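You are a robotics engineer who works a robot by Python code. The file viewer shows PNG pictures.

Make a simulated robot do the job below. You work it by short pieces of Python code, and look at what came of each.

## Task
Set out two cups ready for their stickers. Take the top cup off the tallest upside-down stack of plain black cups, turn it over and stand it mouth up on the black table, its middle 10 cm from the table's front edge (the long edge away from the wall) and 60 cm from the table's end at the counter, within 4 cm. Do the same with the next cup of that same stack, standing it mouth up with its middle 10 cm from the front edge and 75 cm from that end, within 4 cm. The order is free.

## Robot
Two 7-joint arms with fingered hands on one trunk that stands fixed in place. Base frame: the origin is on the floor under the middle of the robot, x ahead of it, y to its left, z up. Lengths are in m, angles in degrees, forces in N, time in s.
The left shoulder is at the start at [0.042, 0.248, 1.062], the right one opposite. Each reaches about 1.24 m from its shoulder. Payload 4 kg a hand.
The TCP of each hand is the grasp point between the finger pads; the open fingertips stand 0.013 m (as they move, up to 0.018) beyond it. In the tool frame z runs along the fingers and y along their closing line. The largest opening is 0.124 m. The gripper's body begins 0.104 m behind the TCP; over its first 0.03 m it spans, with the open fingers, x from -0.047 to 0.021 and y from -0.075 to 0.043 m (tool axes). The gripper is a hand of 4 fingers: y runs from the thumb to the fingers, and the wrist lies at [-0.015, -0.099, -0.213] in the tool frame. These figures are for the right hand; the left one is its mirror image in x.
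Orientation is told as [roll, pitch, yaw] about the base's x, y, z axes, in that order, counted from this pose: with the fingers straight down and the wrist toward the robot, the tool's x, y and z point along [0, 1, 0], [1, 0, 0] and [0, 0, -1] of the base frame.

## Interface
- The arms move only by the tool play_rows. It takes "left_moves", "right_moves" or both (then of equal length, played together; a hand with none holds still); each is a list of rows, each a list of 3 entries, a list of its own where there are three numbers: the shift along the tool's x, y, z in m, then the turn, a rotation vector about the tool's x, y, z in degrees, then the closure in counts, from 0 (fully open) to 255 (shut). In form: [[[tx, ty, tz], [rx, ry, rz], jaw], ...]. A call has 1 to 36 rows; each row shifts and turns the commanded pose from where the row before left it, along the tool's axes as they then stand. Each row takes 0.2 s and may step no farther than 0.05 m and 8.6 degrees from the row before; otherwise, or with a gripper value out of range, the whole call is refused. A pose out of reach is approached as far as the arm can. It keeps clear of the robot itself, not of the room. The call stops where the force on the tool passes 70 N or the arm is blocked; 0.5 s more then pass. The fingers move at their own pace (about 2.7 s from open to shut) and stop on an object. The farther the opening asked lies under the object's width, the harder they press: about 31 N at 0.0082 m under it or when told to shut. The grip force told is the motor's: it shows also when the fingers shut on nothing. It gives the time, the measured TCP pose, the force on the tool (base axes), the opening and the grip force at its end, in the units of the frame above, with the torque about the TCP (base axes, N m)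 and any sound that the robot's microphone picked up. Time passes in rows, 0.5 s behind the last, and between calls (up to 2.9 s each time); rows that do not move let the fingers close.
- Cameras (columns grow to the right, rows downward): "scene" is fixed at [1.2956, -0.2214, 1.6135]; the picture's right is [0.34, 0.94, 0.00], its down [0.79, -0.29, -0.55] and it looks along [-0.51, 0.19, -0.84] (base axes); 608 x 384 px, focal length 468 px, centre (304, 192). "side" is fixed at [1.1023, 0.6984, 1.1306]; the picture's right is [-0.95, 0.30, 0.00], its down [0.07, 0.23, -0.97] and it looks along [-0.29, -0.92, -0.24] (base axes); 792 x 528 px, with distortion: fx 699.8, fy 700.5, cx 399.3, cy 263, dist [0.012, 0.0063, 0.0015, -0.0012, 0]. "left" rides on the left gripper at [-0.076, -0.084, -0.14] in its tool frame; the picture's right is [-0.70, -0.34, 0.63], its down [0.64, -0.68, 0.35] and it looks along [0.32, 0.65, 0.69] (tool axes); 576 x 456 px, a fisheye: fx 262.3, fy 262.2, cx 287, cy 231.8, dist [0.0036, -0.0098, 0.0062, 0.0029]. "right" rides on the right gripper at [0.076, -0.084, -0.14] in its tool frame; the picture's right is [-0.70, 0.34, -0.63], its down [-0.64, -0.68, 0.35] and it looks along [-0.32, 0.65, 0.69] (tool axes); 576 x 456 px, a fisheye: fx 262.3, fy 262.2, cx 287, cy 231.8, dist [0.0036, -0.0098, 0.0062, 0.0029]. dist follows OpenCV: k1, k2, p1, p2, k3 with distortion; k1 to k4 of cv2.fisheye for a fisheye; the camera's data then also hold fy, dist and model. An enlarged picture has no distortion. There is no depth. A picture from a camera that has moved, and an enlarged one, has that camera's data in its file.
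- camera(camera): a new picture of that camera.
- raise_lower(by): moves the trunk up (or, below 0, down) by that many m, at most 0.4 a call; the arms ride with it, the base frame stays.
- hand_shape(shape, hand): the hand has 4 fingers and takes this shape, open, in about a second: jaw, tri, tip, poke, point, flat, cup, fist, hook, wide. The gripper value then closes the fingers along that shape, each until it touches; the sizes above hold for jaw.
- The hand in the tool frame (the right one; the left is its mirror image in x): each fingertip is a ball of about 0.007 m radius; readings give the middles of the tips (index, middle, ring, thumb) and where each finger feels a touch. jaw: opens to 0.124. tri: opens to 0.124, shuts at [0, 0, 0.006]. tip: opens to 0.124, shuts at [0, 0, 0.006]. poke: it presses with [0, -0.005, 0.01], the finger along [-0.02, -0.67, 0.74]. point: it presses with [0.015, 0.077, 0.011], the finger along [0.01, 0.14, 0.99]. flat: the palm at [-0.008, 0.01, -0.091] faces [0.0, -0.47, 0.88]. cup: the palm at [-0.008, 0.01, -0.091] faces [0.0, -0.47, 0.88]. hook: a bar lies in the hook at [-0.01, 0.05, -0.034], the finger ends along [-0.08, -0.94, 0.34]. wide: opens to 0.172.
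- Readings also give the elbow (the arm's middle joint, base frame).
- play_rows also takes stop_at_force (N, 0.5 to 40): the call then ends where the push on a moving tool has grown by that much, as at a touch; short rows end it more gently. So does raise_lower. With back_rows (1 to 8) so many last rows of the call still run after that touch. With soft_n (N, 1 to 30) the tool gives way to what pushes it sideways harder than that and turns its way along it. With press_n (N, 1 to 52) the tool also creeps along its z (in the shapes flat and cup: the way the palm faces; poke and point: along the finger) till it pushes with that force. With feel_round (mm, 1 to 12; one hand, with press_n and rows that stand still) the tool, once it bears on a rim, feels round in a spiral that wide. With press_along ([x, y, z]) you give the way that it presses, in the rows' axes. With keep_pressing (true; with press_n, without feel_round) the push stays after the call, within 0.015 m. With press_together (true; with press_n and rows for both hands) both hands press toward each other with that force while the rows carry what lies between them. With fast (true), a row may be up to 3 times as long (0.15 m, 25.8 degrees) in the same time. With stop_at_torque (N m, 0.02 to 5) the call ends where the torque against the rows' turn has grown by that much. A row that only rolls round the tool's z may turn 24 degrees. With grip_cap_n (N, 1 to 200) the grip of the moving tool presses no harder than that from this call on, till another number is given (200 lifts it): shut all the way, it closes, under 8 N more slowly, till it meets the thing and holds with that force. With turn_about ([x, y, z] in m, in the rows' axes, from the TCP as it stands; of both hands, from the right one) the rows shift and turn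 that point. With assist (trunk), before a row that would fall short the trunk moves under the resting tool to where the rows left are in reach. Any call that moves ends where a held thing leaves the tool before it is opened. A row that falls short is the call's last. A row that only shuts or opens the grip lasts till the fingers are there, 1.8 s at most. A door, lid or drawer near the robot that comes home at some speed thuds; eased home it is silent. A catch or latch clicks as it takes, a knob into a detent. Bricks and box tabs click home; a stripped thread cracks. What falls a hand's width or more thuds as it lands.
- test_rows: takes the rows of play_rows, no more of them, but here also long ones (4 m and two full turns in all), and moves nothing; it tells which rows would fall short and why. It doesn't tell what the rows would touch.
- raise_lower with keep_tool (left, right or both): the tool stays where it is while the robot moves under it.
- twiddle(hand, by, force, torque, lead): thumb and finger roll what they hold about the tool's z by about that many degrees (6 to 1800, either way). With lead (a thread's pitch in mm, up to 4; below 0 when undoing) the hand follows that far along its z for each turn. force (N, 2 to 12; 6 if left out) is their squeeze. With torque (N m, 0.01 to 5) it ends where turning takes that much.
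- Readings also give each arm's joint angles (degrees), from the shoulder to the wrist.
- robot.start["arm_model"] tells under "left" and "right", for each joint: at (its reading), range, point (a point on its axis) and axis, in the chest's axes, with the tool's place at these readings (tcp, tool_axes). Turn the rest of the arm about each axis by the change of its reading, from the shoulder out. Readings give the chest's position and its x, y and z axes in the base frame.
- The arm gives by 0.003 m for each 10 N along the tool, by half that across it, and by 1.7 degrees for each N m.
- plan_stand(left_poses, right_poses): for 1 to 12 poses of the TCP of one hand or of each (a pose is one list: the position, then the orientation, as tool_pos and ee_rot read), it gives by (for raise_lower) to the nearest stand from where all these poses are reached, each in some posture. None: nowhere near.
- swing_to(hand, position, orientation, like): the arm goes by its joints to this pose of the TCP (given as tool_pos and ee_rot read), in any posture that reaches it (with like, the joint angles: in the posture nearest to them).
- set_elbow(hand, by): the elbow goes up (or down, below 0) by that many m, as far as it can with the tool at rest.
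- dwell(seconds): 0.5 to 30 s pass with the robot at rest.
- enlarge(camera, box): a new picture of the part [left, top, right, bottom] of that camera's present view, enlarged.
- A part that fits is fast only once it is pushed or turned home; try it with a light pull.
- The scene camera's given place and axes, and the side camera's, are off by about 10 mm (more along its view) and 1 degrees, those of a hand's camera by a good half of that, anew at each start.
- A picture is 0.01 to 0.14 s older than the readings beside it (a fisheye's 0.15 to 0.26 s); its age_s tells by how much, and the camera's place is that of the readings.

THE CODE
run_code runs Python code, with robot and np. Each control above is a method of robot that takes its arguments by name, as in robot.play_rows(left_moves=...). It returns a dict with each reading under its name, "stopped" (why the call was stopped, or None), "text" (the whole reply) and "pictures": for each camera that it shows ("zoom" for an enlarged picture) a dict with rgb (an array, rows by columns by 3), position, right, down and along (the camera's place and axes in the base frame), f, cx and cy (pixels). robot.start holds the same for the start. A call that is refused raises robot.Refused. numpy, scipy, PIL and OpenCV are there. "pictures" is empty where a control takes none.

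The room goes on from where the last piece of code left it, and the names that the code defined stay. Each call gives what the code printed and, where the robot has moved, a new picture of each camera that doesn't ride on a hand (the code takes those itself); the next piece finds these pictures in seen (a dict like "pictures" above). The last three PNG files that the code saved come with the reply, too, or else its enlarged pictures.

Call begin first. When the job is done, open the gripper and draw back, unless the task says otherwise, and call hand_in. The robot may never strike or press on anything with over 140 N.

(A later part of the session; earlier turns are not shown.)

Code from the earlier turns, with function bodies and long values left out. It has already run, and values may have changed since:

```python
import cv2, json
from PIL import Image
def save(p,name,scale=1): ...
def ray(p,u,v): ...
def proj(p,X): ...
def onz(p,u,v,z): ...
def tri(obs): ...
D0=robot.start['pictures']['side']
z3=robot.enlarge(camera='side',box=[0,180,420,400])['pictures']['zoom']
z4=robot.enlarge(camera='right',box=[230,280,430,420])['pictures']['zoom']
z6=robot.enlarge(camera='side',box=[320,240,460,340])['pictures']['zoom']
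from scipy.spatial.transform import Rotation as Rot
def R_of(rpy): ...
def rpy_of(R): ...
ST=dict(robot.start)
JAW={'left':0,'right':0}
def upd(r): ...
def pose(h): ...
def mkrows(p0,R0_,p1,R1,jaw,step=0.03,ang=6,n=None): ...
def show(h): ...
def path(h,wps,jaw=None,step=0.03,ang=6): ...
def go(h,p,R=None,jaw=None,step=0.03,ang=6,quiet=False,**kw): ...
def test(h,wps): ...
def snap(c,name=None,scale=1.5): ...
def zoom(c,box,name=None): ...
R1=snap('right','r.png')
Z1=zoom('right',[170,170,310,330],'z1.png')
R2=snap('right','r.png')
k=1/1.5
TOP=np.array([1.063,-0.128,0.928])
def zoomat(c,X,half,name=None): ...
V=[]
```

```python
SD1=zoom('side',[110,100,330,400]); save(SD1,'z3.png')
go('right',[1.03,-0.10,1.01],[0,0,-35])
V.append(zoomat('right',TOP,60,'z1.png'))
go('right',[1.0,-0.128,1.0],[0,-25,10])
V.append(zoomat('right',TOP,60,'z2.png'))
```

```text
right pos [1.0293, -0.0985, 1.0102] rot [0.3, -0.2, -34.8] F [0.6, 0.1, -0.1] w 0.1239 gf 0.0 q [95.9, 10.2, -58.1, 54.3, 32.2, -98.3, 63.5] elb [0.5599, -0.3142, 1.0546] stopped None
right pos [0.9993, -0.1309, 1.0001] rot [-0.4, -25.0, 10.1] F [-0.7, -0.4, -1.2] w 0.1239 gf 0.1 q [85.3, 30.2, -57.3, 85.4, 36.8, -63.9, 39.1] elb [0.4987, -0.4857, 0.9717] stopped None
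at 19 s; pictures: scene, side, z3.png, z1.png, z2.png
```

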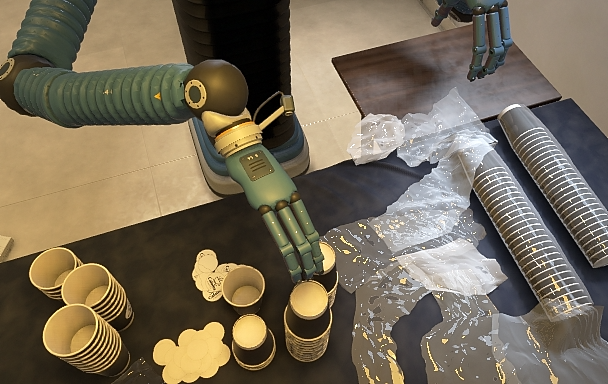

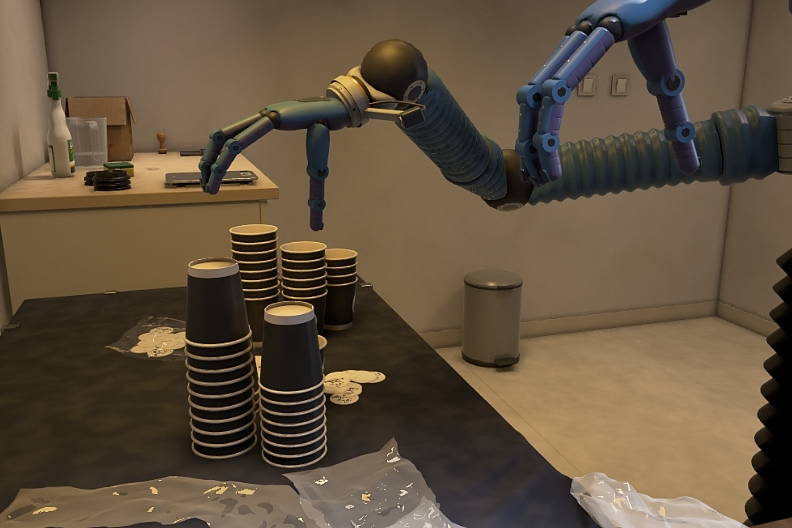

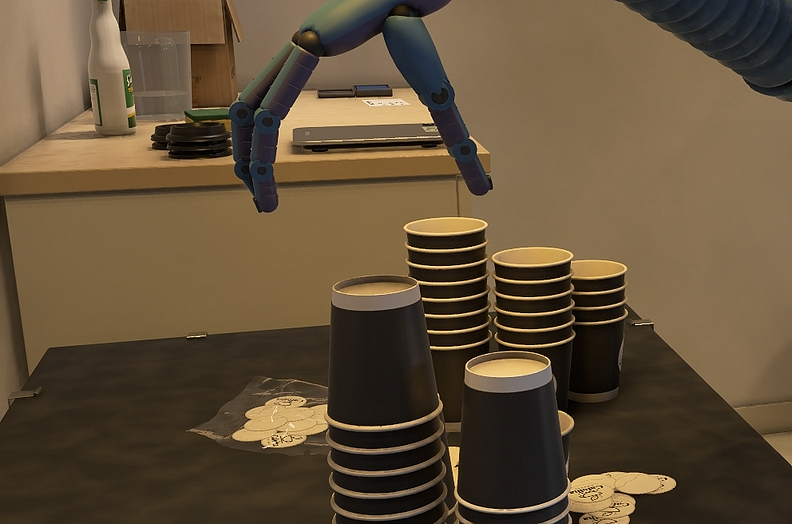

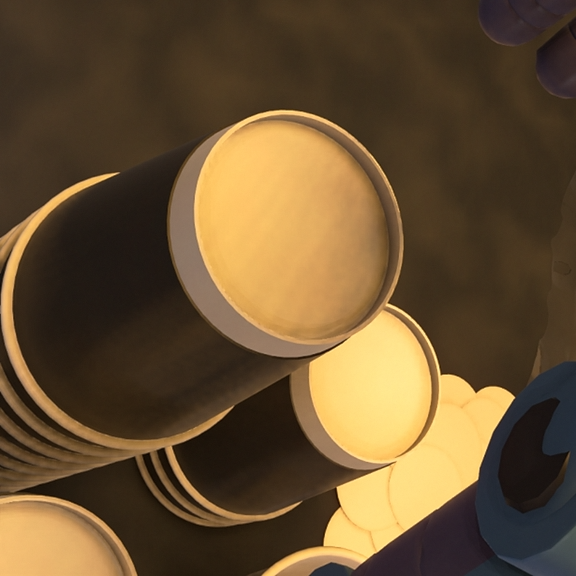

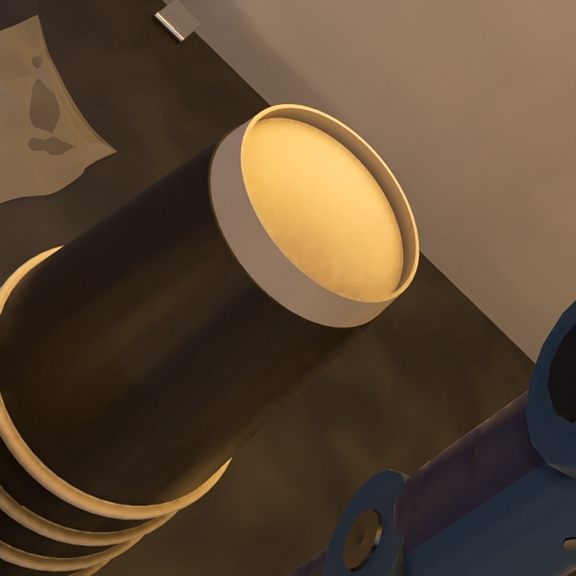

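```python
from scipy.optimize import least_squares
from scipy.ndimage import map_coordinates, gaussian_filter
seeds=[[(241,265),(260,225),(310,207),(380,224),(440,275),(465,332),(440,381),(392,393),(320,376),(262,325)],
[(222,200),(245,133),(315,99),(390,124),(440,190),(450,245),(420,315),(350,342),(280,314),(235,255)],
[(216,190),(245,108),(325,68),(400,97),(447,195),(420,280),(335,322),(265,298),(228,250)],
[(194,205),(220,138),(280,110),(360,143),(403,235),(380,310),(310,345),(240,316),(205,265)],
[(241,155),(255,117),(288,104),(350,128),(400,187),(419,250),(400,293),(370,303),(300,272),(255,212)]]
def refine(p,seed,w=5):
    g=gaussian_filter(p['rgb'].astype(float).mean(2),0.7)
    (cx,cy),(a,b),an=cv2.fitEllipse(np.array(seed,np.float32)); an=np.radians(an); pts=[]
    for t in np.linspace(0,2*np.pi,72,endpoint=False):
        e=np.array([a/2*np.cos(t),b/2*np.sin(t)]); n=np.array([np.cos(t)/a,np.sin(t)/b]); n/=np.linalg.norm(n)
        M=np.array([[np.cos(an),-np.sin(an)],[np.sin(an),np.cos(an)]]); e=M@e+[cx,cy]; n=M@n
        s=np.arange(-w,w+.01,.25); P=e+s[:,None]*n; I=map_coordinates(g,[P[:,1],P[:,0]],order=1); d=-np.gradient(I)
        if d.max()>1.5: pts.append(P[d.argmax()])
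    return np.array(pts)
EP=[refine(v[0],s) for v,s in zip(V,seeds)]
def corr(p,c):
    # c: 3 shift, 3 rotvec in tool frame
    q=dict(p); Rt=p['tool'][1]; dR=Rt@Rot.from_rotvec(c[3:6]).as_matrix()@Rt.T
    q['position']=np.array(p['position'])+Rt@c[:3]
    for k in('right','down','along'): q[k]=dR@np.array(p[k])
    return q
def circ_res(p,pts,C,n,r):
    out=[]
    for u,v in pts:
        o,d=ray(p,u,v); X=o+d*((C-o)@n)/(d@n); out.append(np.linalg.norm(X-C)-r)
    return np.array(out)
def f(x,free=True):
    C=x[:3]; n=np.array([x[3],x[4],1]); n/=np.linalg.norm(n); c=x[6:12] if free else np.zeros(6)
    res=[circ_res(corr(v[0],c),e[::2],C,n,x[5])/0.0005/3 for v,e in zip(V,EP)]
    return np.concatenate(res+[x[6:9]/0.004,x[9:12]/0.008])
for free in(False,True):
    s=least_squares(f,np.r_[TOP,0,0,0.028,np.zeros(6)],args=(free,),loss='soft_l1',x_scale=0.01)
    print(s.x,np.sqrt(np.mean(s.fun**2))*1.5,'mm'); 
print(np.sqrt(np.diag(np.linalg.inv(s.jac.T@s.jac))))
CR=s.x[6:12]; FIT=s.x.copy()
```

```text
[ 1.071  -0.1215  0.9379 -0.0348 -0.0212  0.0268  0.      0.      0.
  0.      0.      0.    ] 2.4842850851003204 mm
[ 1.0671 -0.1222  0.9354 -0.0074 -0.0042  0.0282  0.0014 -0.0105 -0.0091
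 -0.0007  0.0045  0.0036] 0.567091018927707 mm
[0.0005 0.0005 0.001  0.0131 0.013  0.0002 0.0019 0.0016 0.0017 0.0066
 0.0055 0.0042]
at 19 s; pictures: none, as the robot has not moved
```

```python
def tips(h,tool=None,t=None):
    p,R=tool if tool is not None else pose(h)
    return np.array(ST[h+'_fingertips'] if t is None else t)@R.T+p
T=tips('right',V[2][0]['tool']); print(T); print(proj(SD1,T), proj(SD1,FIT[:3]))
def overlay(p,pts,name,scale=1,rad=None,lines=()):
    im=np.ascontiguousarray(cv2.resize(p['rgb'].astype(np.uint8),None,fx=scale,fy=scale,interpolation=cv2.INTER_CUBIC))
    for X in pts:
        u,v=(proj(p,X)[0]+.5)*scale-.5
        r=2 if rad is None else int(round(rad*p['f']/np.linalg.norm(X-p['position'])*scale))
        cv2.circle(im,(int(round(u)),int(round(v))),r,(0,255,0),1)
    for Ls in lines:
        q=((proj(p,Ls)+.5)*scale-.5).round().astype(np.int32); cv2.polylines(im,[q],False,(255,0,0),1)
    Image.fromarray(im).save(name)
def ring(C,r,n=(0,0,1)):
    n=np.array(n,float); n/=np.linalg.norm(n); a=np.cross(n,[0.3,0.5,0.1]); a/=np.linalg.norm(a); b=np.cross(n,a); t=np.linspace(0,2*np.pi,60)[:,None]
    return np.array(C)+r*(np.cos(t)*a+np.sin(t)*b)
overlay(SD1,T,'z1.png',1.5,0.007,[ring(FIT[:3],FIT[5])])
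zz=zoom('right',[200,170,400,400]); 
overlay(zz,tips('right'),'z2.png',1.3,0.007); overlay(corr(zz,CR),tips('right'),'z3.png',1.3,0.007)
```

```text
[[ 1.1305 -0.1224  0.9945]
 [ 1.1304 -0.1388  0.9943]
 [ 1.132  -0.1562  0.9988]
 [ 0.9924 -0.1294  0.9989]]
[[272.0071 196.5509]
 [272.7585 192.7752]
 [270.202  181.8907]
 [486.773  177.8035]] [[379.806  279.0856]]
at 19 s; pictures: z1.png, z2.png, z3.png
```

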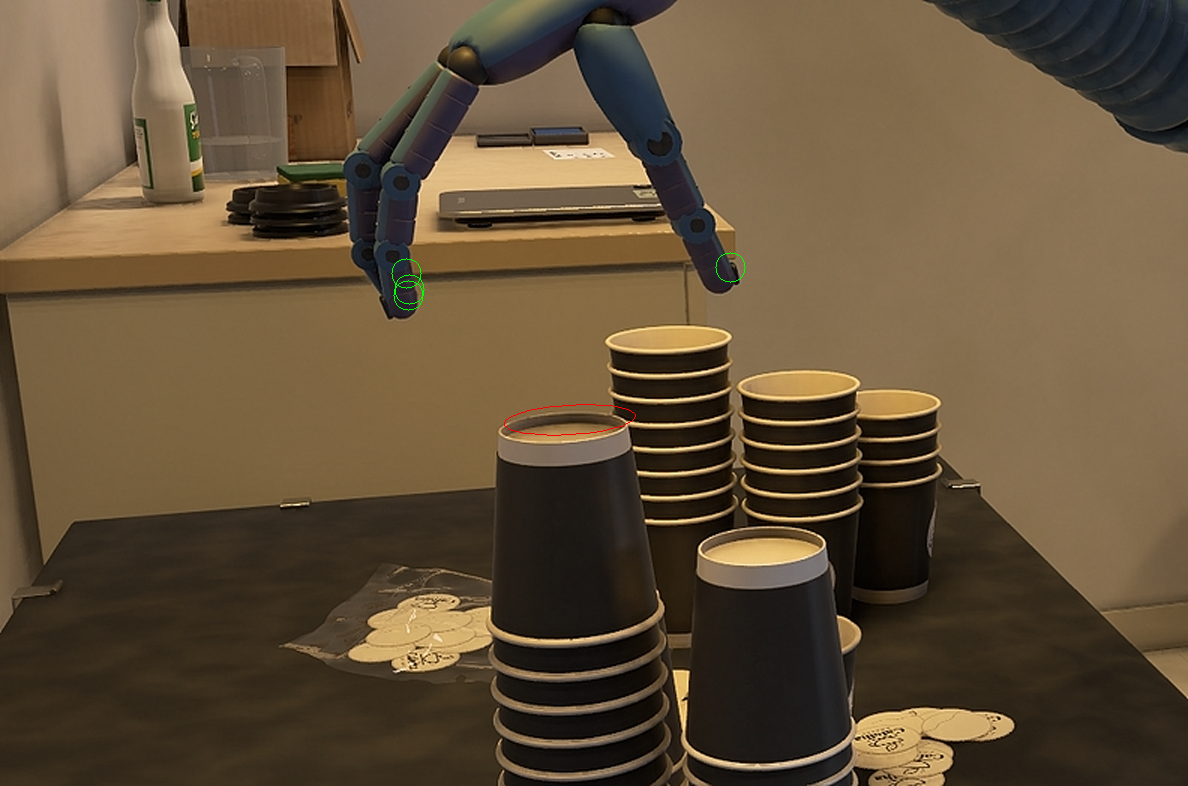

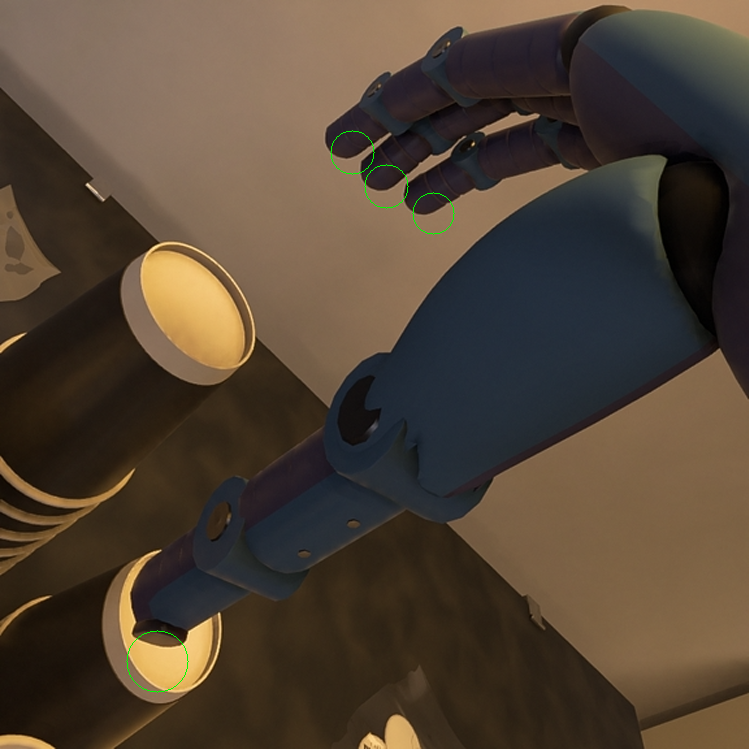

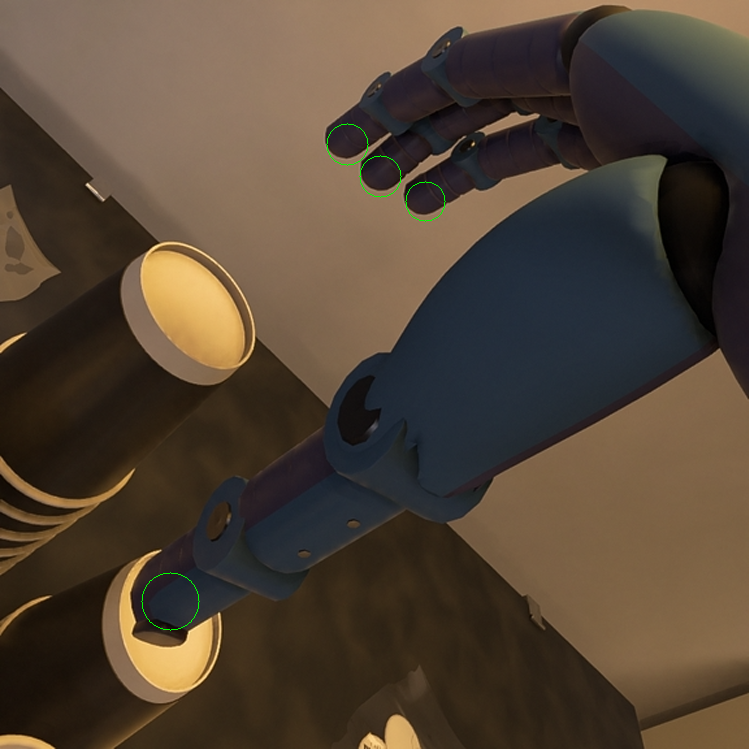

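```python
go('right',[1.03,-0.125,1.03],[0,0,0])
r=upd(robot.hand_shape(shape='tri',hand='right')); print(r['text'])
test('right',[([1.066,-0.122,1.0],[0,0,0]),([1.066,-0.122,0.91],[0,0,0]),([1.066,-0.122,1.04],[0,0,0]),([0.76,-0.10,1.04],[90,0,0])])
test('left',[([0.76,0.12,1.04],[-90,0,0]),([0.76,-0.05,1.04],[-90,0,0]),([0.80,-0.2,0.92],[0,0,-20]),([0.80,-0.295,0.78],[0,0,-20])])
```

```text
right pos [1.029, -0.1227, 1.0304] rot [0.0, 0.2, -0.1] F [0.0, 0.4, -0.5] w 0.1239 gf 0.0 q [96.9, 17.5, -59.0, 58.6, 50.2, -83.6, 33.0] elb [0.5472, -0.378, 1.0645] stopped None
time: 21.1
left_tool_pos: [0.7793, 0.2449, 1.0781]
left_ee_rot: [0.0, 0.0, 0.1]
left_ft_force: [0.2, -0.6, 0.6]
left_ft_torque: [0.01, -0.03, 0.02]
left_gripper_width: 0.1237
left_gripper_force: 0.0
left_shape: jaw
left_fingertips: [[-0.0079, 0.0686, 0.0055], [0.0094, 0.069, 0.0059], [0.0256, 0.0701, 0.0], [0.0002, -0.068, 0.0011]]
left_joint angles: [78.0, 30.8, -29.1, 104.1, 44.5, -114.9, 35.7]
left_elbow: [0.4779, 0.4986, 0.9287]
right_tool_pos: [1.0313, -0.1231, 1.0292]
right_ee_rot: [0.0, 0.0, 0.1]
right_ft_force: [0.4, -0.3, 0.6]
right_ft_torque: [0.01, 0.03, 0.0]
right_gripper_width: 0.1237
right_gripper_force: 0.0
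right_shape: tri
right_fingertips: [[0.0089, 0.0687, 0.0047], [-0.0087, 0.0686, 0.0056], [-0.0238, -0.01, -0.0639], [0.0007, -0.0694, 0.001]]
right_joint angles: [97.0, 17.5, -59.0, 58.5, 50.1, -83.5, 33.0]
right_elbow: [0.5496, -0.3751, 1.0624]
trunk travel left (down, up): [-0.225, 0.253]
chest position: [0.0098, 0.0006, 1.0651]
chest axes: [[0.987, -0.0001, -0.1609], [0.0, 1.0, -0.0009], [0.1609, 0.0009, 0.987]]
every row is in reach
right fingertips at the last pose, as now bent (base frame): [[0.828, -0.095, 1.05], [0.828, -0.095, 1.032], [0.749, -0.164, 1.017], [0.69, -0.099, 1.041]]
every row is in reach
left fingertips at the last pose, as now bent (base frame): [[0.86, -0.327, 0.777], [0.866, -0.311, 0.777], [0.873, -0.295, 0.782], [0.733, -0.272, 0.781]]
at 21 s; pictures: scene, side
```

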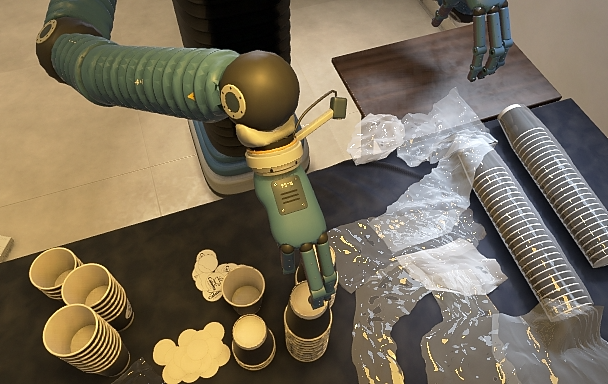

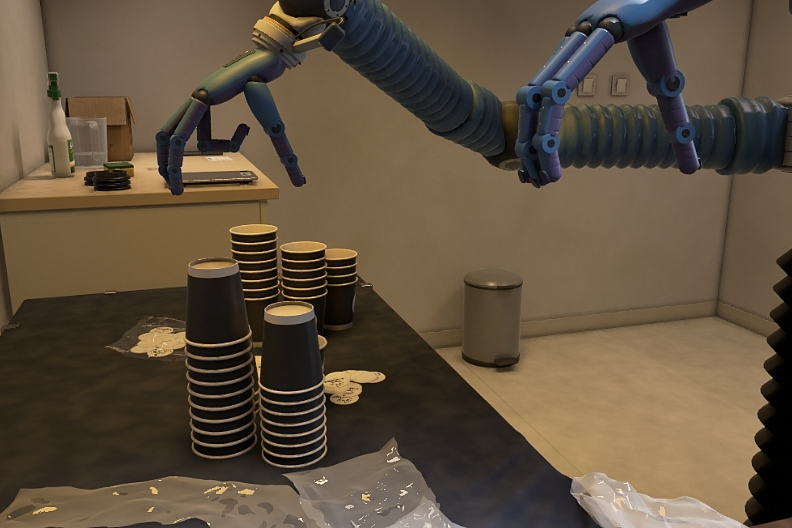

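```python
def goc(h,p,R=None,tol=0.0012,**kw):
    r=go(h,p,R,quiet=True,**kw)
    for i in range(2):
        if r['stopped']: break
        if np.linalg.norm(pose(h)[0]-np.array(p))<tol: break
        r=go(h,p,R,quiet=True,**kw)
    show(h); return r
goc('right',[1.066,-0.122,0.975],[0,0,0],jaw=60)
print(ST['right_fingertips'])
goc('right',[1.066,-0.122,0.950],[0,0,0],step=0.01,stop_at_force=3)
a=zoom('side',[130,160,330,360],'z1.png')
b=zoom('right',[160,170,400,410],'z2.png')
c=zoom('scene',[240,220,380,370],'z3.png')
```

```text
right pos [1.0671, -0.1225, 0.976] rot [0.2, -0.2, 0.0] F [-1.0, -0.6, -0.1] w 0.0941 gf 0.1 q [94.8, 14.7, -59.0, 51.4, 48.5, -77.7, 30.3] elb [0.5525, -0.3487, 1.0415] stopped None
[[0.0078, 0.0535, 0.0052], [-0.009, 0.0555, 0.0058], [-0.0251, -0.0101, -0.0663], [-0.0003, -0.0547, 0.0042]]
right pos [1.0656, -0.1223, 0.9496] rot [-0.2, 0.2, 0.1] F [0.0, -0.3, 0.4] w 0.0941 gf 0.0 q [93.1, 15.0, -59.2, 52.5, 47.5, -77.1, 30.9] elb [0.5532, -0.3515, 1.0292] stopped None
at 25 s; pictures: scene, side, z1.png, z2.png, z3.png
```

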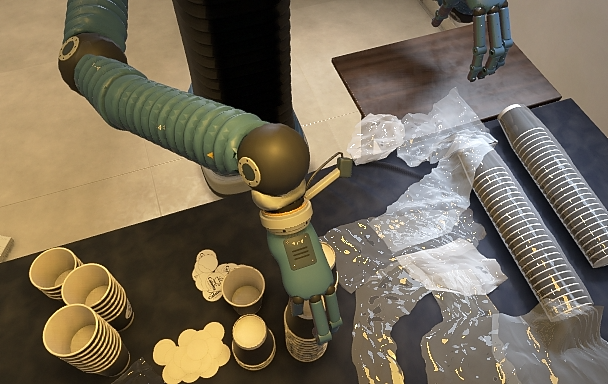

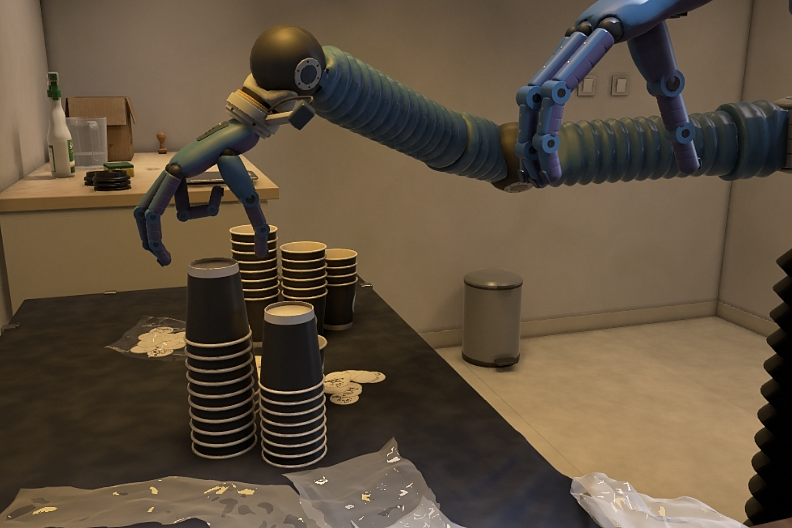

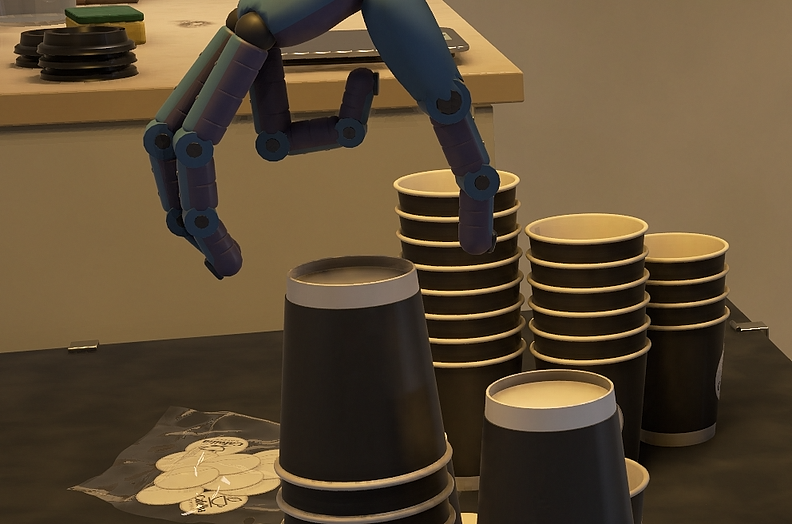

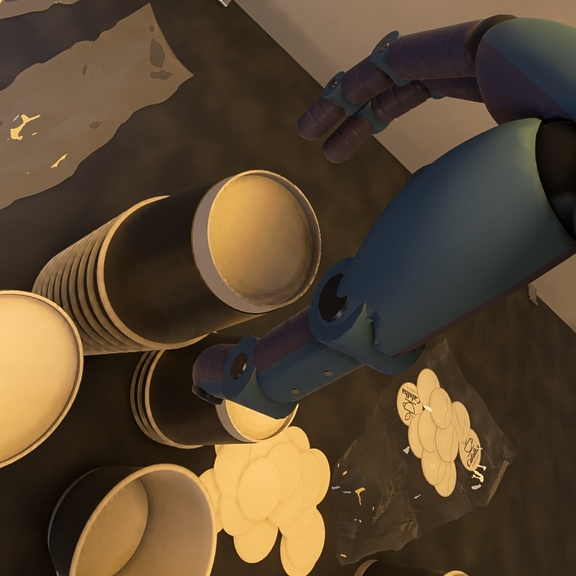

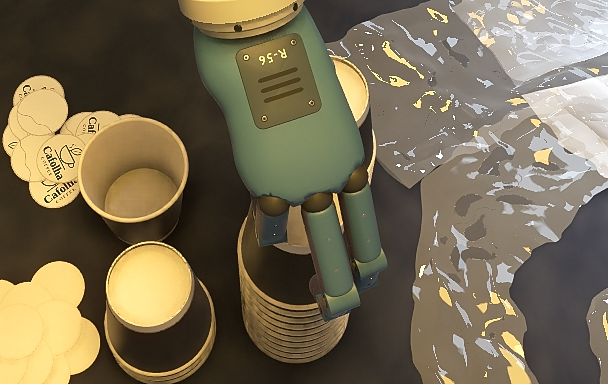

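```python
e=refine(b,[(207,232),(220,188),(256,170),(300,192),(321,245),(308,290),(275,305),(235,288),(213,260)],4)
V.append((b,None)); EP.append(e)
s=least_squares(f,FIT,args=(True,),loss='soft_l1',x_scale=0.01); print(s.x,np.sqrt(np.mean(s.fun**2))*1.5)
FIT=s.x.copy(); CR=FIT[6:12]
goc('right',[1.066,FIT[1],0.915],[0,0,0],step=0.01,stop_at_force=3)
a=zoom('side',[130,190,330,390],'z1.png')
b=zoom('right',[160,170,400,410],'z2.png')
```

```text
[ 1.0671 -0.1222  0.9354 -0.0031 -0.0031  0.0283  0.0011 -0.0096 -0.0098
  0.003   0.0062  0.0042] 0.5344726185936051
right pos [1.0657, -0.1222, 0.9151] rot [0.2, 0.1, 0.1] F [-0.9, -0.4, 0.1] w 0.0941 gf 0.0 q [91.2, 15.6, -60.2, 53.3, 47.3, -74.9, 31.9] elb [0.5504, -0.357, 1.009] stopped None
at 27 s; pictures: scene, side, z1.png, z2.png
```

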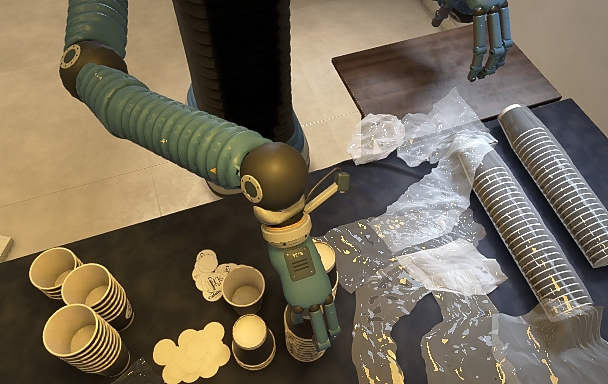

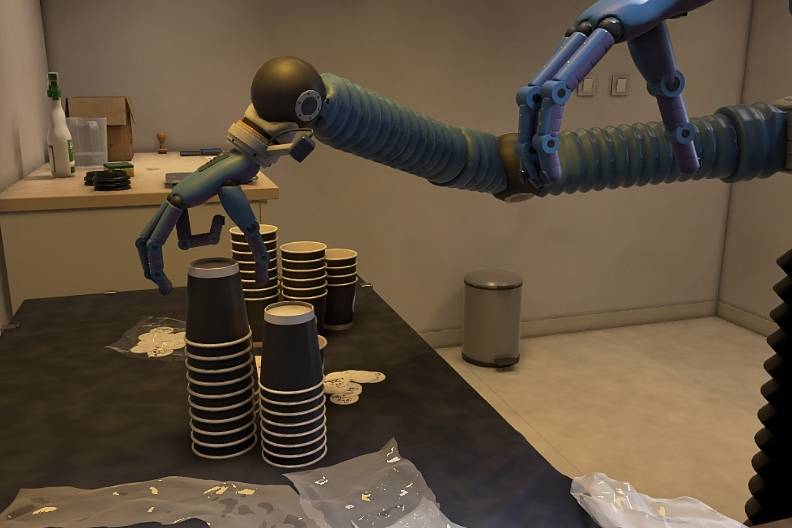

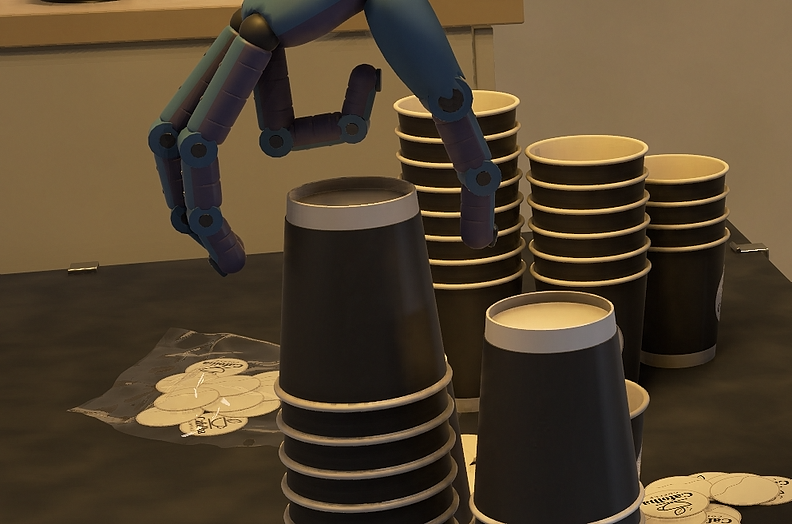

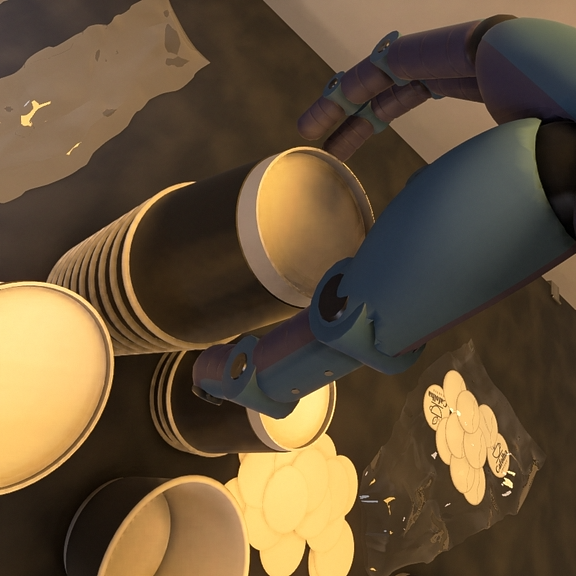

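```python
Z=[[0,0,0],[0,0,0]]
def grip(h,jaw,n=3,**kw):
    JAW[h]=jaw
    r=upd(robot.play_rows(**{h+'_moves':[Z+[jaw]]*n},**kw)); return r
def lines(r,h): print('\n'.join(l for l in r['text'].split('\n') if (l.startswith(h) or not l.startswith(('left','right','chest','trunk')))))
r=grip('right',255,6,grip_cap_n=4); lines(r,'right')
a=zoom('side',[130,190,330,390],'z1.png')
b=zoom('right',[160,170,400,410],'z2.png')
```

```text
time: 28.9
right_tool_pos: [1.0661, -0.1223, 0.9157]
right_ee_rot: [0.2, 0.0, 0.1]
right_ft_force: [0.8, -0.5, 1.5]
right_mean force: [-0.46, -0.04, 0.57]
right_ft_torque: [0.06, -0.02, -0.01]
right_gripper_width: 0.0711
right_gripper_force: 4.3
right_shape: tri
right_fingertips: [[0.0082, 0.0397, 0.0046], [-0.0089, 0.0405, 0.0057], [-0.0239, -0.0079, -0.0762], [0.0002, -0.0454, 0.0054]]
right_touch: [[0.0069, 0.0349, 0.0048], [-0.0071, 0.035, 0.0047], -, [0.0027, -0.0219, -0.0204]]
right_joint angles: [91.2, 15.6, -60.2, 53.4, 47.3, -74.9, 32.0]
right_elbow: [0.5504, -0.357, 1.009]
right joints allow a turn about the tool's z of: [70.0, -60.0]
at 29 s; pictures: scene, side, z1.png, z2.png
```

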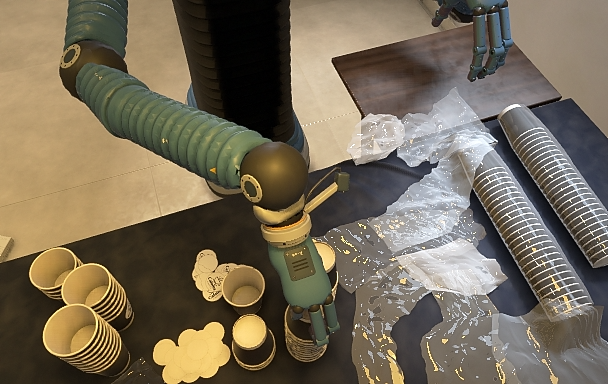

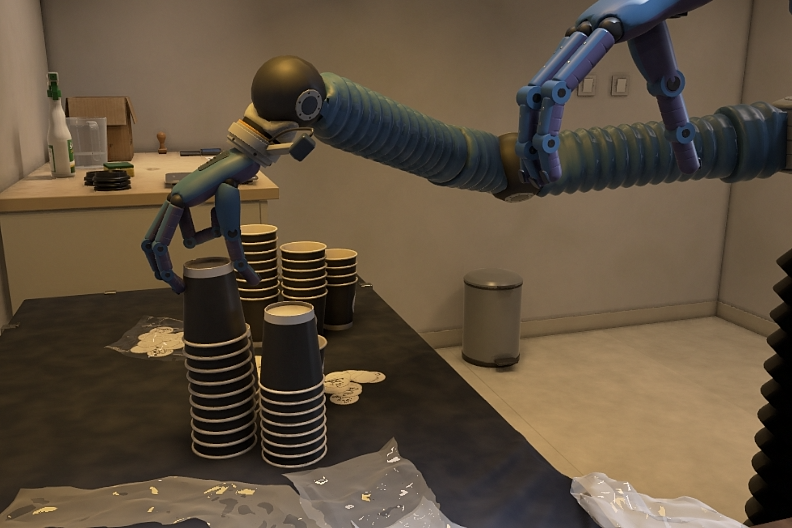

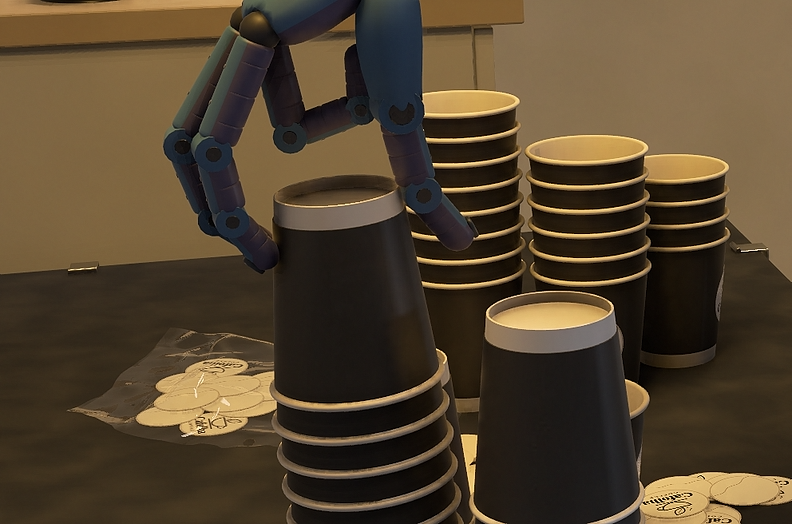

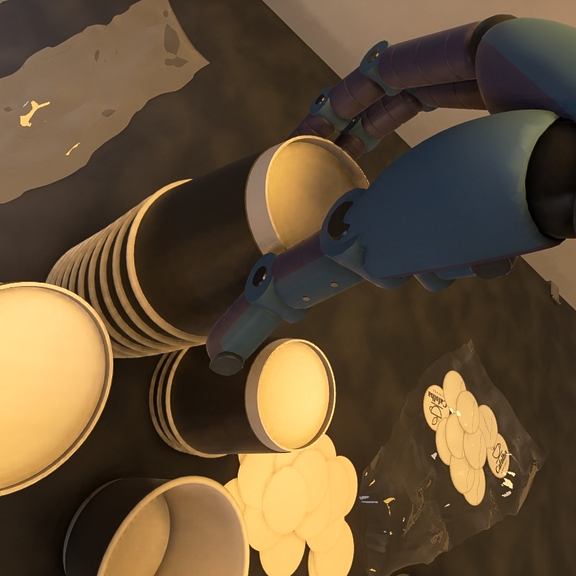

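```python
r=grip('right',60,3); show('right')
goc('right',[1.066,FIT[1],1.02],[0,0,0],step=0.015)
ims=[]
a0=zoom('side',[130,190,330,390],'z1.png')
def handshot():
    u,v=proj(D0,pose('right')[0])[0]
    p=zoom('side',[u-110,v-110,u+110,v+35]); return cv2.resize(p['rgb'],None,fx=.5,fy=.5,interpolation=cv2.INTER_AREA)
for shp in('tri','jaw','tip'):
    if shp!='tri': upd(robot.hand_shape(shape=shp,hand='right'))
    row=[]
    for j in (80,105,130,155):
        grip('right',j,2); print(shp,j,ST['right_gripper_width'],ST['right_fingertips']); row.append(handshot())
    h=min(x.shape[0] for x in row); w=min(x.shape[1] for x in row)
    ims.append(np.hstack([x[:h,:w] for x in row]))
w=min(x.shape[1] for x in ims)
Image.fromarray(np.vstack([x[:,:w] for x in ims]).astype(np.uint8)).save('z2.png')
```

```text
right pos [1.0661, -0.1223, 0.9153] rot [0.2, 0.1, 0.1] F [0.1, -0.1, -0.7] w 0.0941 gf 0.1 q [91.2, 15.6, -60.2, 53.3, 47.3, -74.9, 31.9] elb [0.5504, -0.357, 1.009] stopped None
right pos [1.0662, -0.1222, 1.0208] rot [0.2, 0.1, -0.5] F [-0.7, 1.1, 0.1] w 0.0941 gf 0.1 q [98.2, 13.5, -59.0, 48.9, 49.6, -79.7, 29.4] elb [0.5545, -0.3402, 1.0723] stopped None
tri 80 0.0864 [[0.0088, 0.049, 0.0051], [-0.0077, 0.0491, 0.0041], [-0.0228, -0.0105, -0.0672], [-0.0003, -0.0518, 0.0042]]
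tri 105 0.0715 [[0.0092, 0.0432, 0.0045], [-0.0089, 0.0433, 0.0057], [-0.0228, -0.0105, -0.0672], [-0.0004, -0.0441, 0.0053]]
tri 130 0.0607 [[0.0091, 0.0363, 0.0043], [-0.0086, 0.0374, 0.0037], [-0.0245, -0.0103, -0.0678], [0.0007, -0.0381, 0.0058]]
tri 155 0.0489 [[0.009, 0.0309, 0.0059], [-0.0087, 0.0322, 0.004], [-0.024, -0.0105, -0.0664], [0.0001, -0.0319, 0.0072]]
jaw 80 0.0855 [[0.0075, 0.0489, 0.0051], [-0.0094, 0.0503, 0.0047], [-0.0243, 0.0501, -0.0003], [-0.0003, -0.0497, 0.0038]]
jaw 105 0.074 [[0.0075, 0.0442, 0.0056], [-0.0093, 0.0444, 0.0055], [-0.0248, 0.0437, 0.0], [0.0004, -0.045, 0.0053]]
jaw 130 0.0623 [[0.0082, 0.037, 0.0053], [-0.0087, 0.0386, 0.0052], [-0.0251, 0.0384, -0.0003], [0.0, -0.0384, 0.0068]]
jaw 155 0.0484 [[0.008, 0.031, 0.0045], [-0.0084, 0.0317, 0.0051], [-0.0246, 0.0318, 0.0008], [0.0, -0.0325, 0.007]]
tip 80 0.085 [[-0.0006, 0.0488, 0.0049], [-0.0093, -0.0083, -0.0567], [-0.0241, -0.0096, -0.0671], [0.0001, -0.0501, 0.0048]]
tip 105 0.0735 [[0.0006, 0.0425, 0.0056], [-0.0093, -0.0083, -0.0567], [-0.0242, -0.0096, -0.0664], [-0.0004, -0.0456, 0.0047]]
tip 130 0.06 [[-0.0001, 0.0367, 0.0052], [-0.0091, -0.0072, -0.058], [-0.0248, -0.0093, -0.0669], [0.0007, -0.0382, 0.0057]]
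tip 155 0.0498 [[0.0005, 0.0306, 0.0054], [-0.0079, -0.0068, -0.0575], [-0.0248, -0.0093, -0.0669], [0.0005, -0.0334, 0.0074]]
at 50 s; pictures: scene, side, z1.png, z2.png
```

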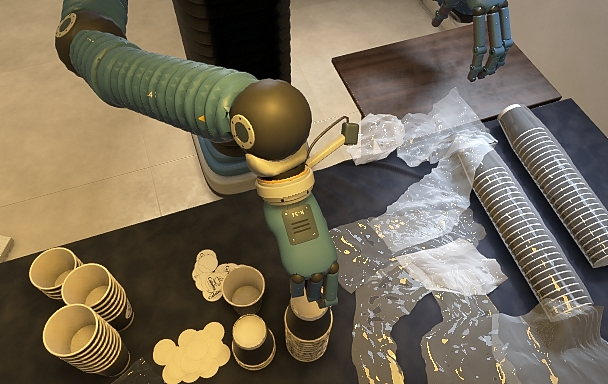

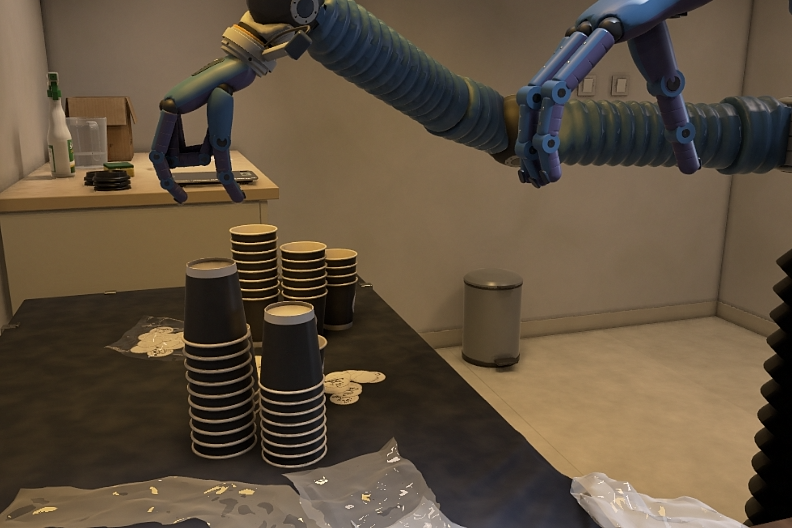

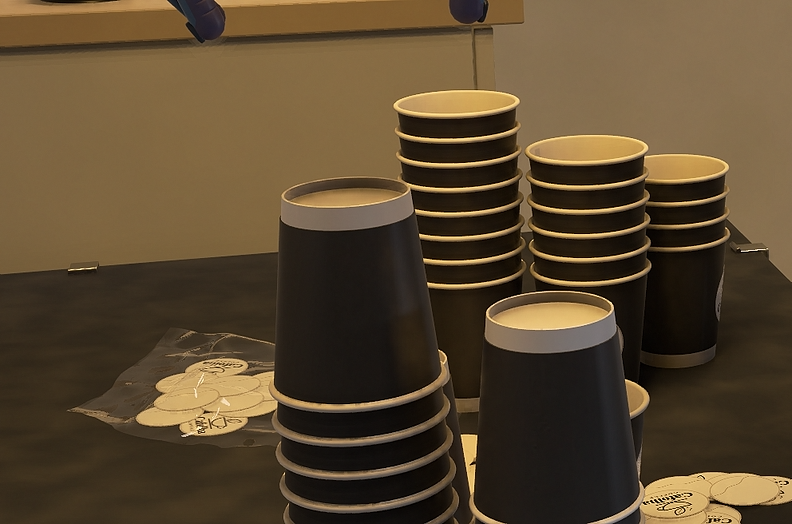

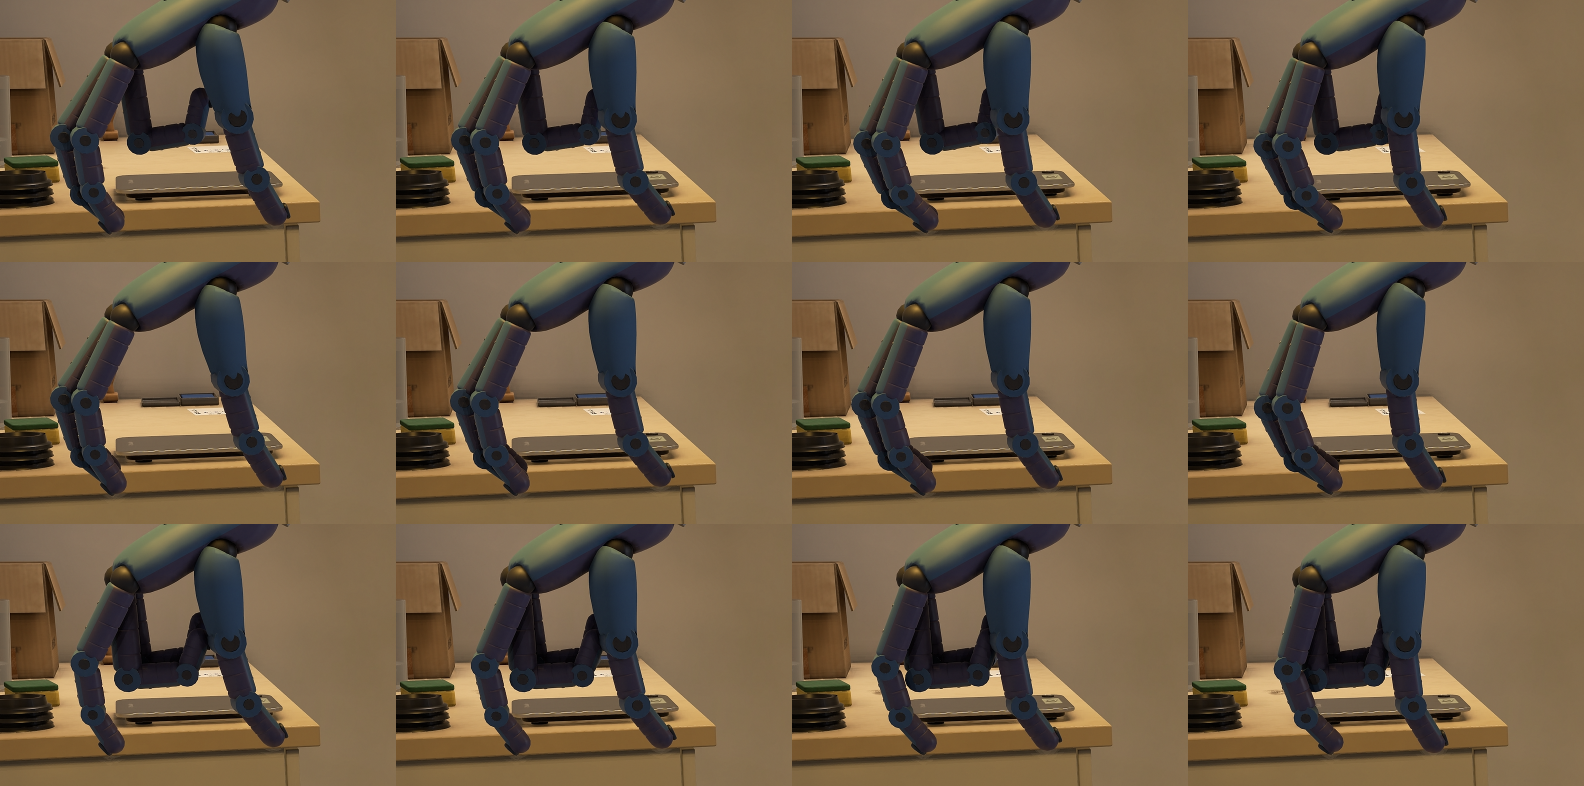

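```python
upd(robot.hand_shape(shape='tri',hand='right')); JAW['right']=0
grip('right',60,2)
gR=np.array([0,0.0073,-0.005]); RP=R_of([0,-16,0])
G=np.array([1.0685,-0.1222,0.913]); P=G-RP@gR; print(P)
goc('right',P+[0,0,0.07],RP)
goc('right',P,RP,step=0.01,stop_at_force=3)
a=zoom('side',[130,190,330,390],'z1.png')
grip('right',85,2); show('right'); print(ST['right_fingertips'])
a=zoom('side',[130,190,330,390],'z2.png')
b=zoom('right',[160,170,400,410],'z3.png')
```

```text
[ 1.0629 -0.1222  0.9062]
right pos [1.0643, -0.1235, 0.9752] rot [0.2, -16.3, 0.1] F [-0.5, 0.5, 0.1] w 0.0953 gf 0.1 q [90.5, 21.7, -61.2, 67.7, 37.7, -68.3, 41.4] elb [0.533, -0.4119, 1.0045] stopped None
right pos [1.0635, -0.1217, 0.9061] rot [-0.4, -15.6, 0.2] F [0.3, 0.4, -0.1] w 0.0953 gf 0.1 q [86.1, 22.1, -62.5, 68.4, 35.1, -65.4, 43.3] elb [0.5247, -0.4135, 0.9734] stopped None
right pos [1.0635, -0.1218, 0.9058] rot [-0.4, -15.6, 0.2] F [0.0, 0.6, -0.1] w 0.0819 gf 0.0 q [86.1, 22.1, -62.5, 68.4, 35.1, -65.4, 43.3] elb [0.5247, -0.4135, 0.9734] stopped None
[[0.0081, 0.049, 0.0059], [-0.0085, 0.0478, 0.0054], [-0.0248, -0.0093, -0.0669], [0.0003, -0.0488, 0.0045]]
at 60 s; pictures: scene, side, z1.png, z2.png, z3.png
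```

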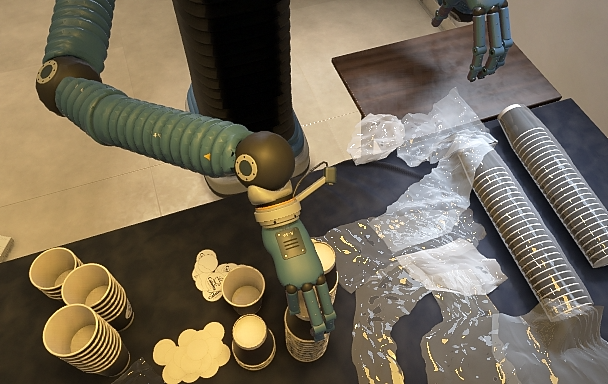

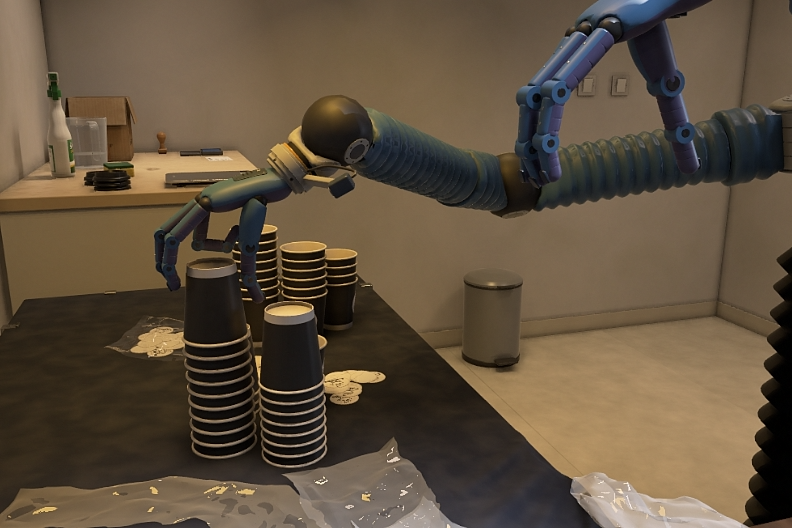

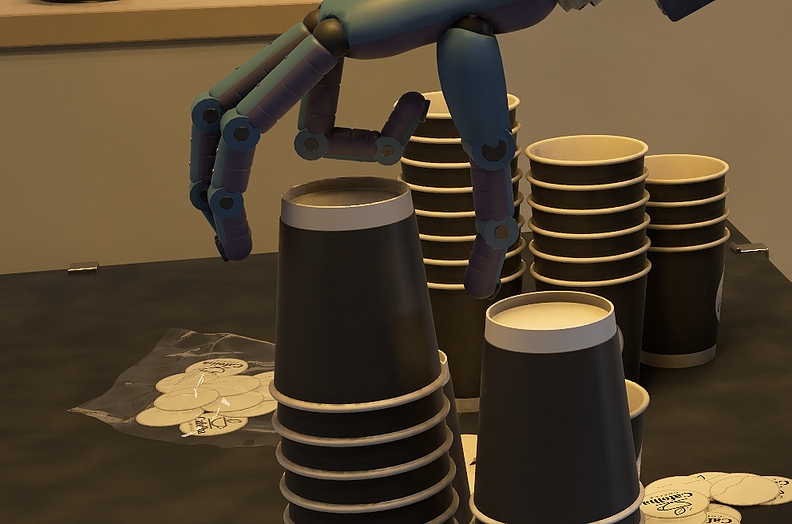

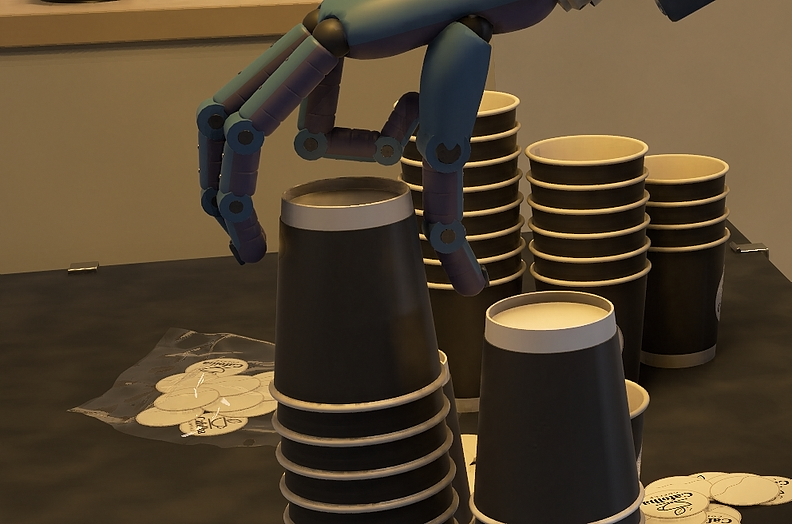

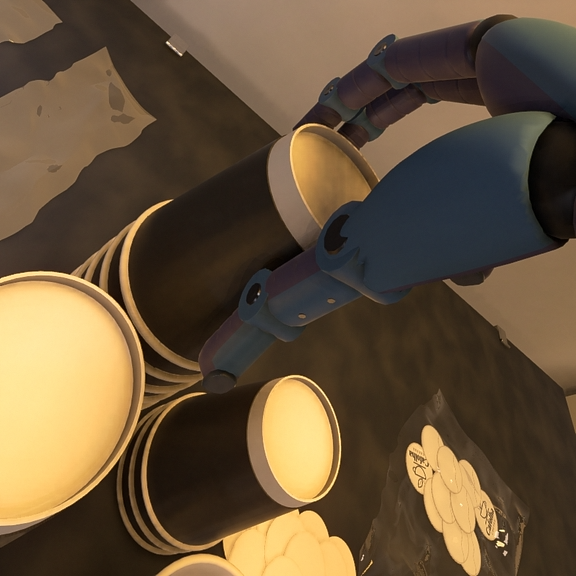

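```python
r=grip('right',255,6,grip_cap_n=4); lines(r,'right')
a=zoom('side',[130,190,330,390],'z1.png')
p,R=pose('right')
r=go('right',p+[0.0003,0,0.015],R,step=0.003); lines(r,'right')
a=zoom('side',[110,200,350,480],'z2.png')
```

```text
time: 62.0
right_tool_pos: [1.0634, -0.1218, 0.9061]
right_ee_rot: [-0.4, -15.6, 0.2]
right_ft_force: [-0.1, -0.1, 0.8]
right_mean force: [-0.08, -0.01, 0.27]
right_ft_torque: [0.01, -0.05, -0.01]
right_gripper_width: 0.0697
right_gripper_force: 3.8
right_shape: tri
right_fingertips: [[0.0099, 0.0411, 0.0057], [-0.0097, 0.0412, 0.0047], [-0.024, -0.0086, -0.0763], [-0.0002, -0.0428, 0.006]]
right_touch: [[0.0073, 0.0355, 0.0045], [-0.0084, 0.0366, 0.0039], -, [0.003, -0.0193, -0.0139]]
right_joint angles: [86.1, 22.1, -62.5, 68.4, 35.1, -65.4, 43.3]
right_elbow: [0.5247, -0.4135, 0.9734]
right joints allow a turn about the tool's z of: [100.0, -100.0]
right pos [1.0633, -0.1223, 0.9221] rot [-0.4, -15.6, 0.2] F [-0.3, 0.4, 0.4] w 0.0693 gf 4.0 q [86.9, 21.9, -62.0, 68.2, 35.6, -66.2, 42.6] elb [0.5302, -0.4118, 0.9774] stopped None
time: 63.5
right_tool_pos: [1.0633, -0.1223, 0.9221]
right_ee_rot: [-0.4, -15.6, 0.2]
right_ft_force: [-0.3, 0.4, 0.4]
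right_ft_torque: [-0.01, 0.01, -0.01]
right_gripper_width: 0.0693
right_gripper_force: 4.0
right_shape: tri
right_fingertips: [[0.0088, 0.0399, 0.0046], [-0.0095, 0.0408, 0.0051], [-0.024, -0.0086, -0.0763], [0.001, -0.0399, 0.006]]
right_touch: [[0.0063, 0.0349, 0.0038], [-0.0085, 0.0348, 0.0037], -, [0.0029, -0.0201, -0.014]]
right_joint angles: [86.9, 21.9, -62.0, 68.2, 35.6, -66.2, 42.6]
right_elbow: [0.5302, -0.4118, 0.9774]
right joints allow a turn about the tool's z of: [100.0, -100.0]
at 64 s; pictures: scene, side, z1.png, z2.png
```

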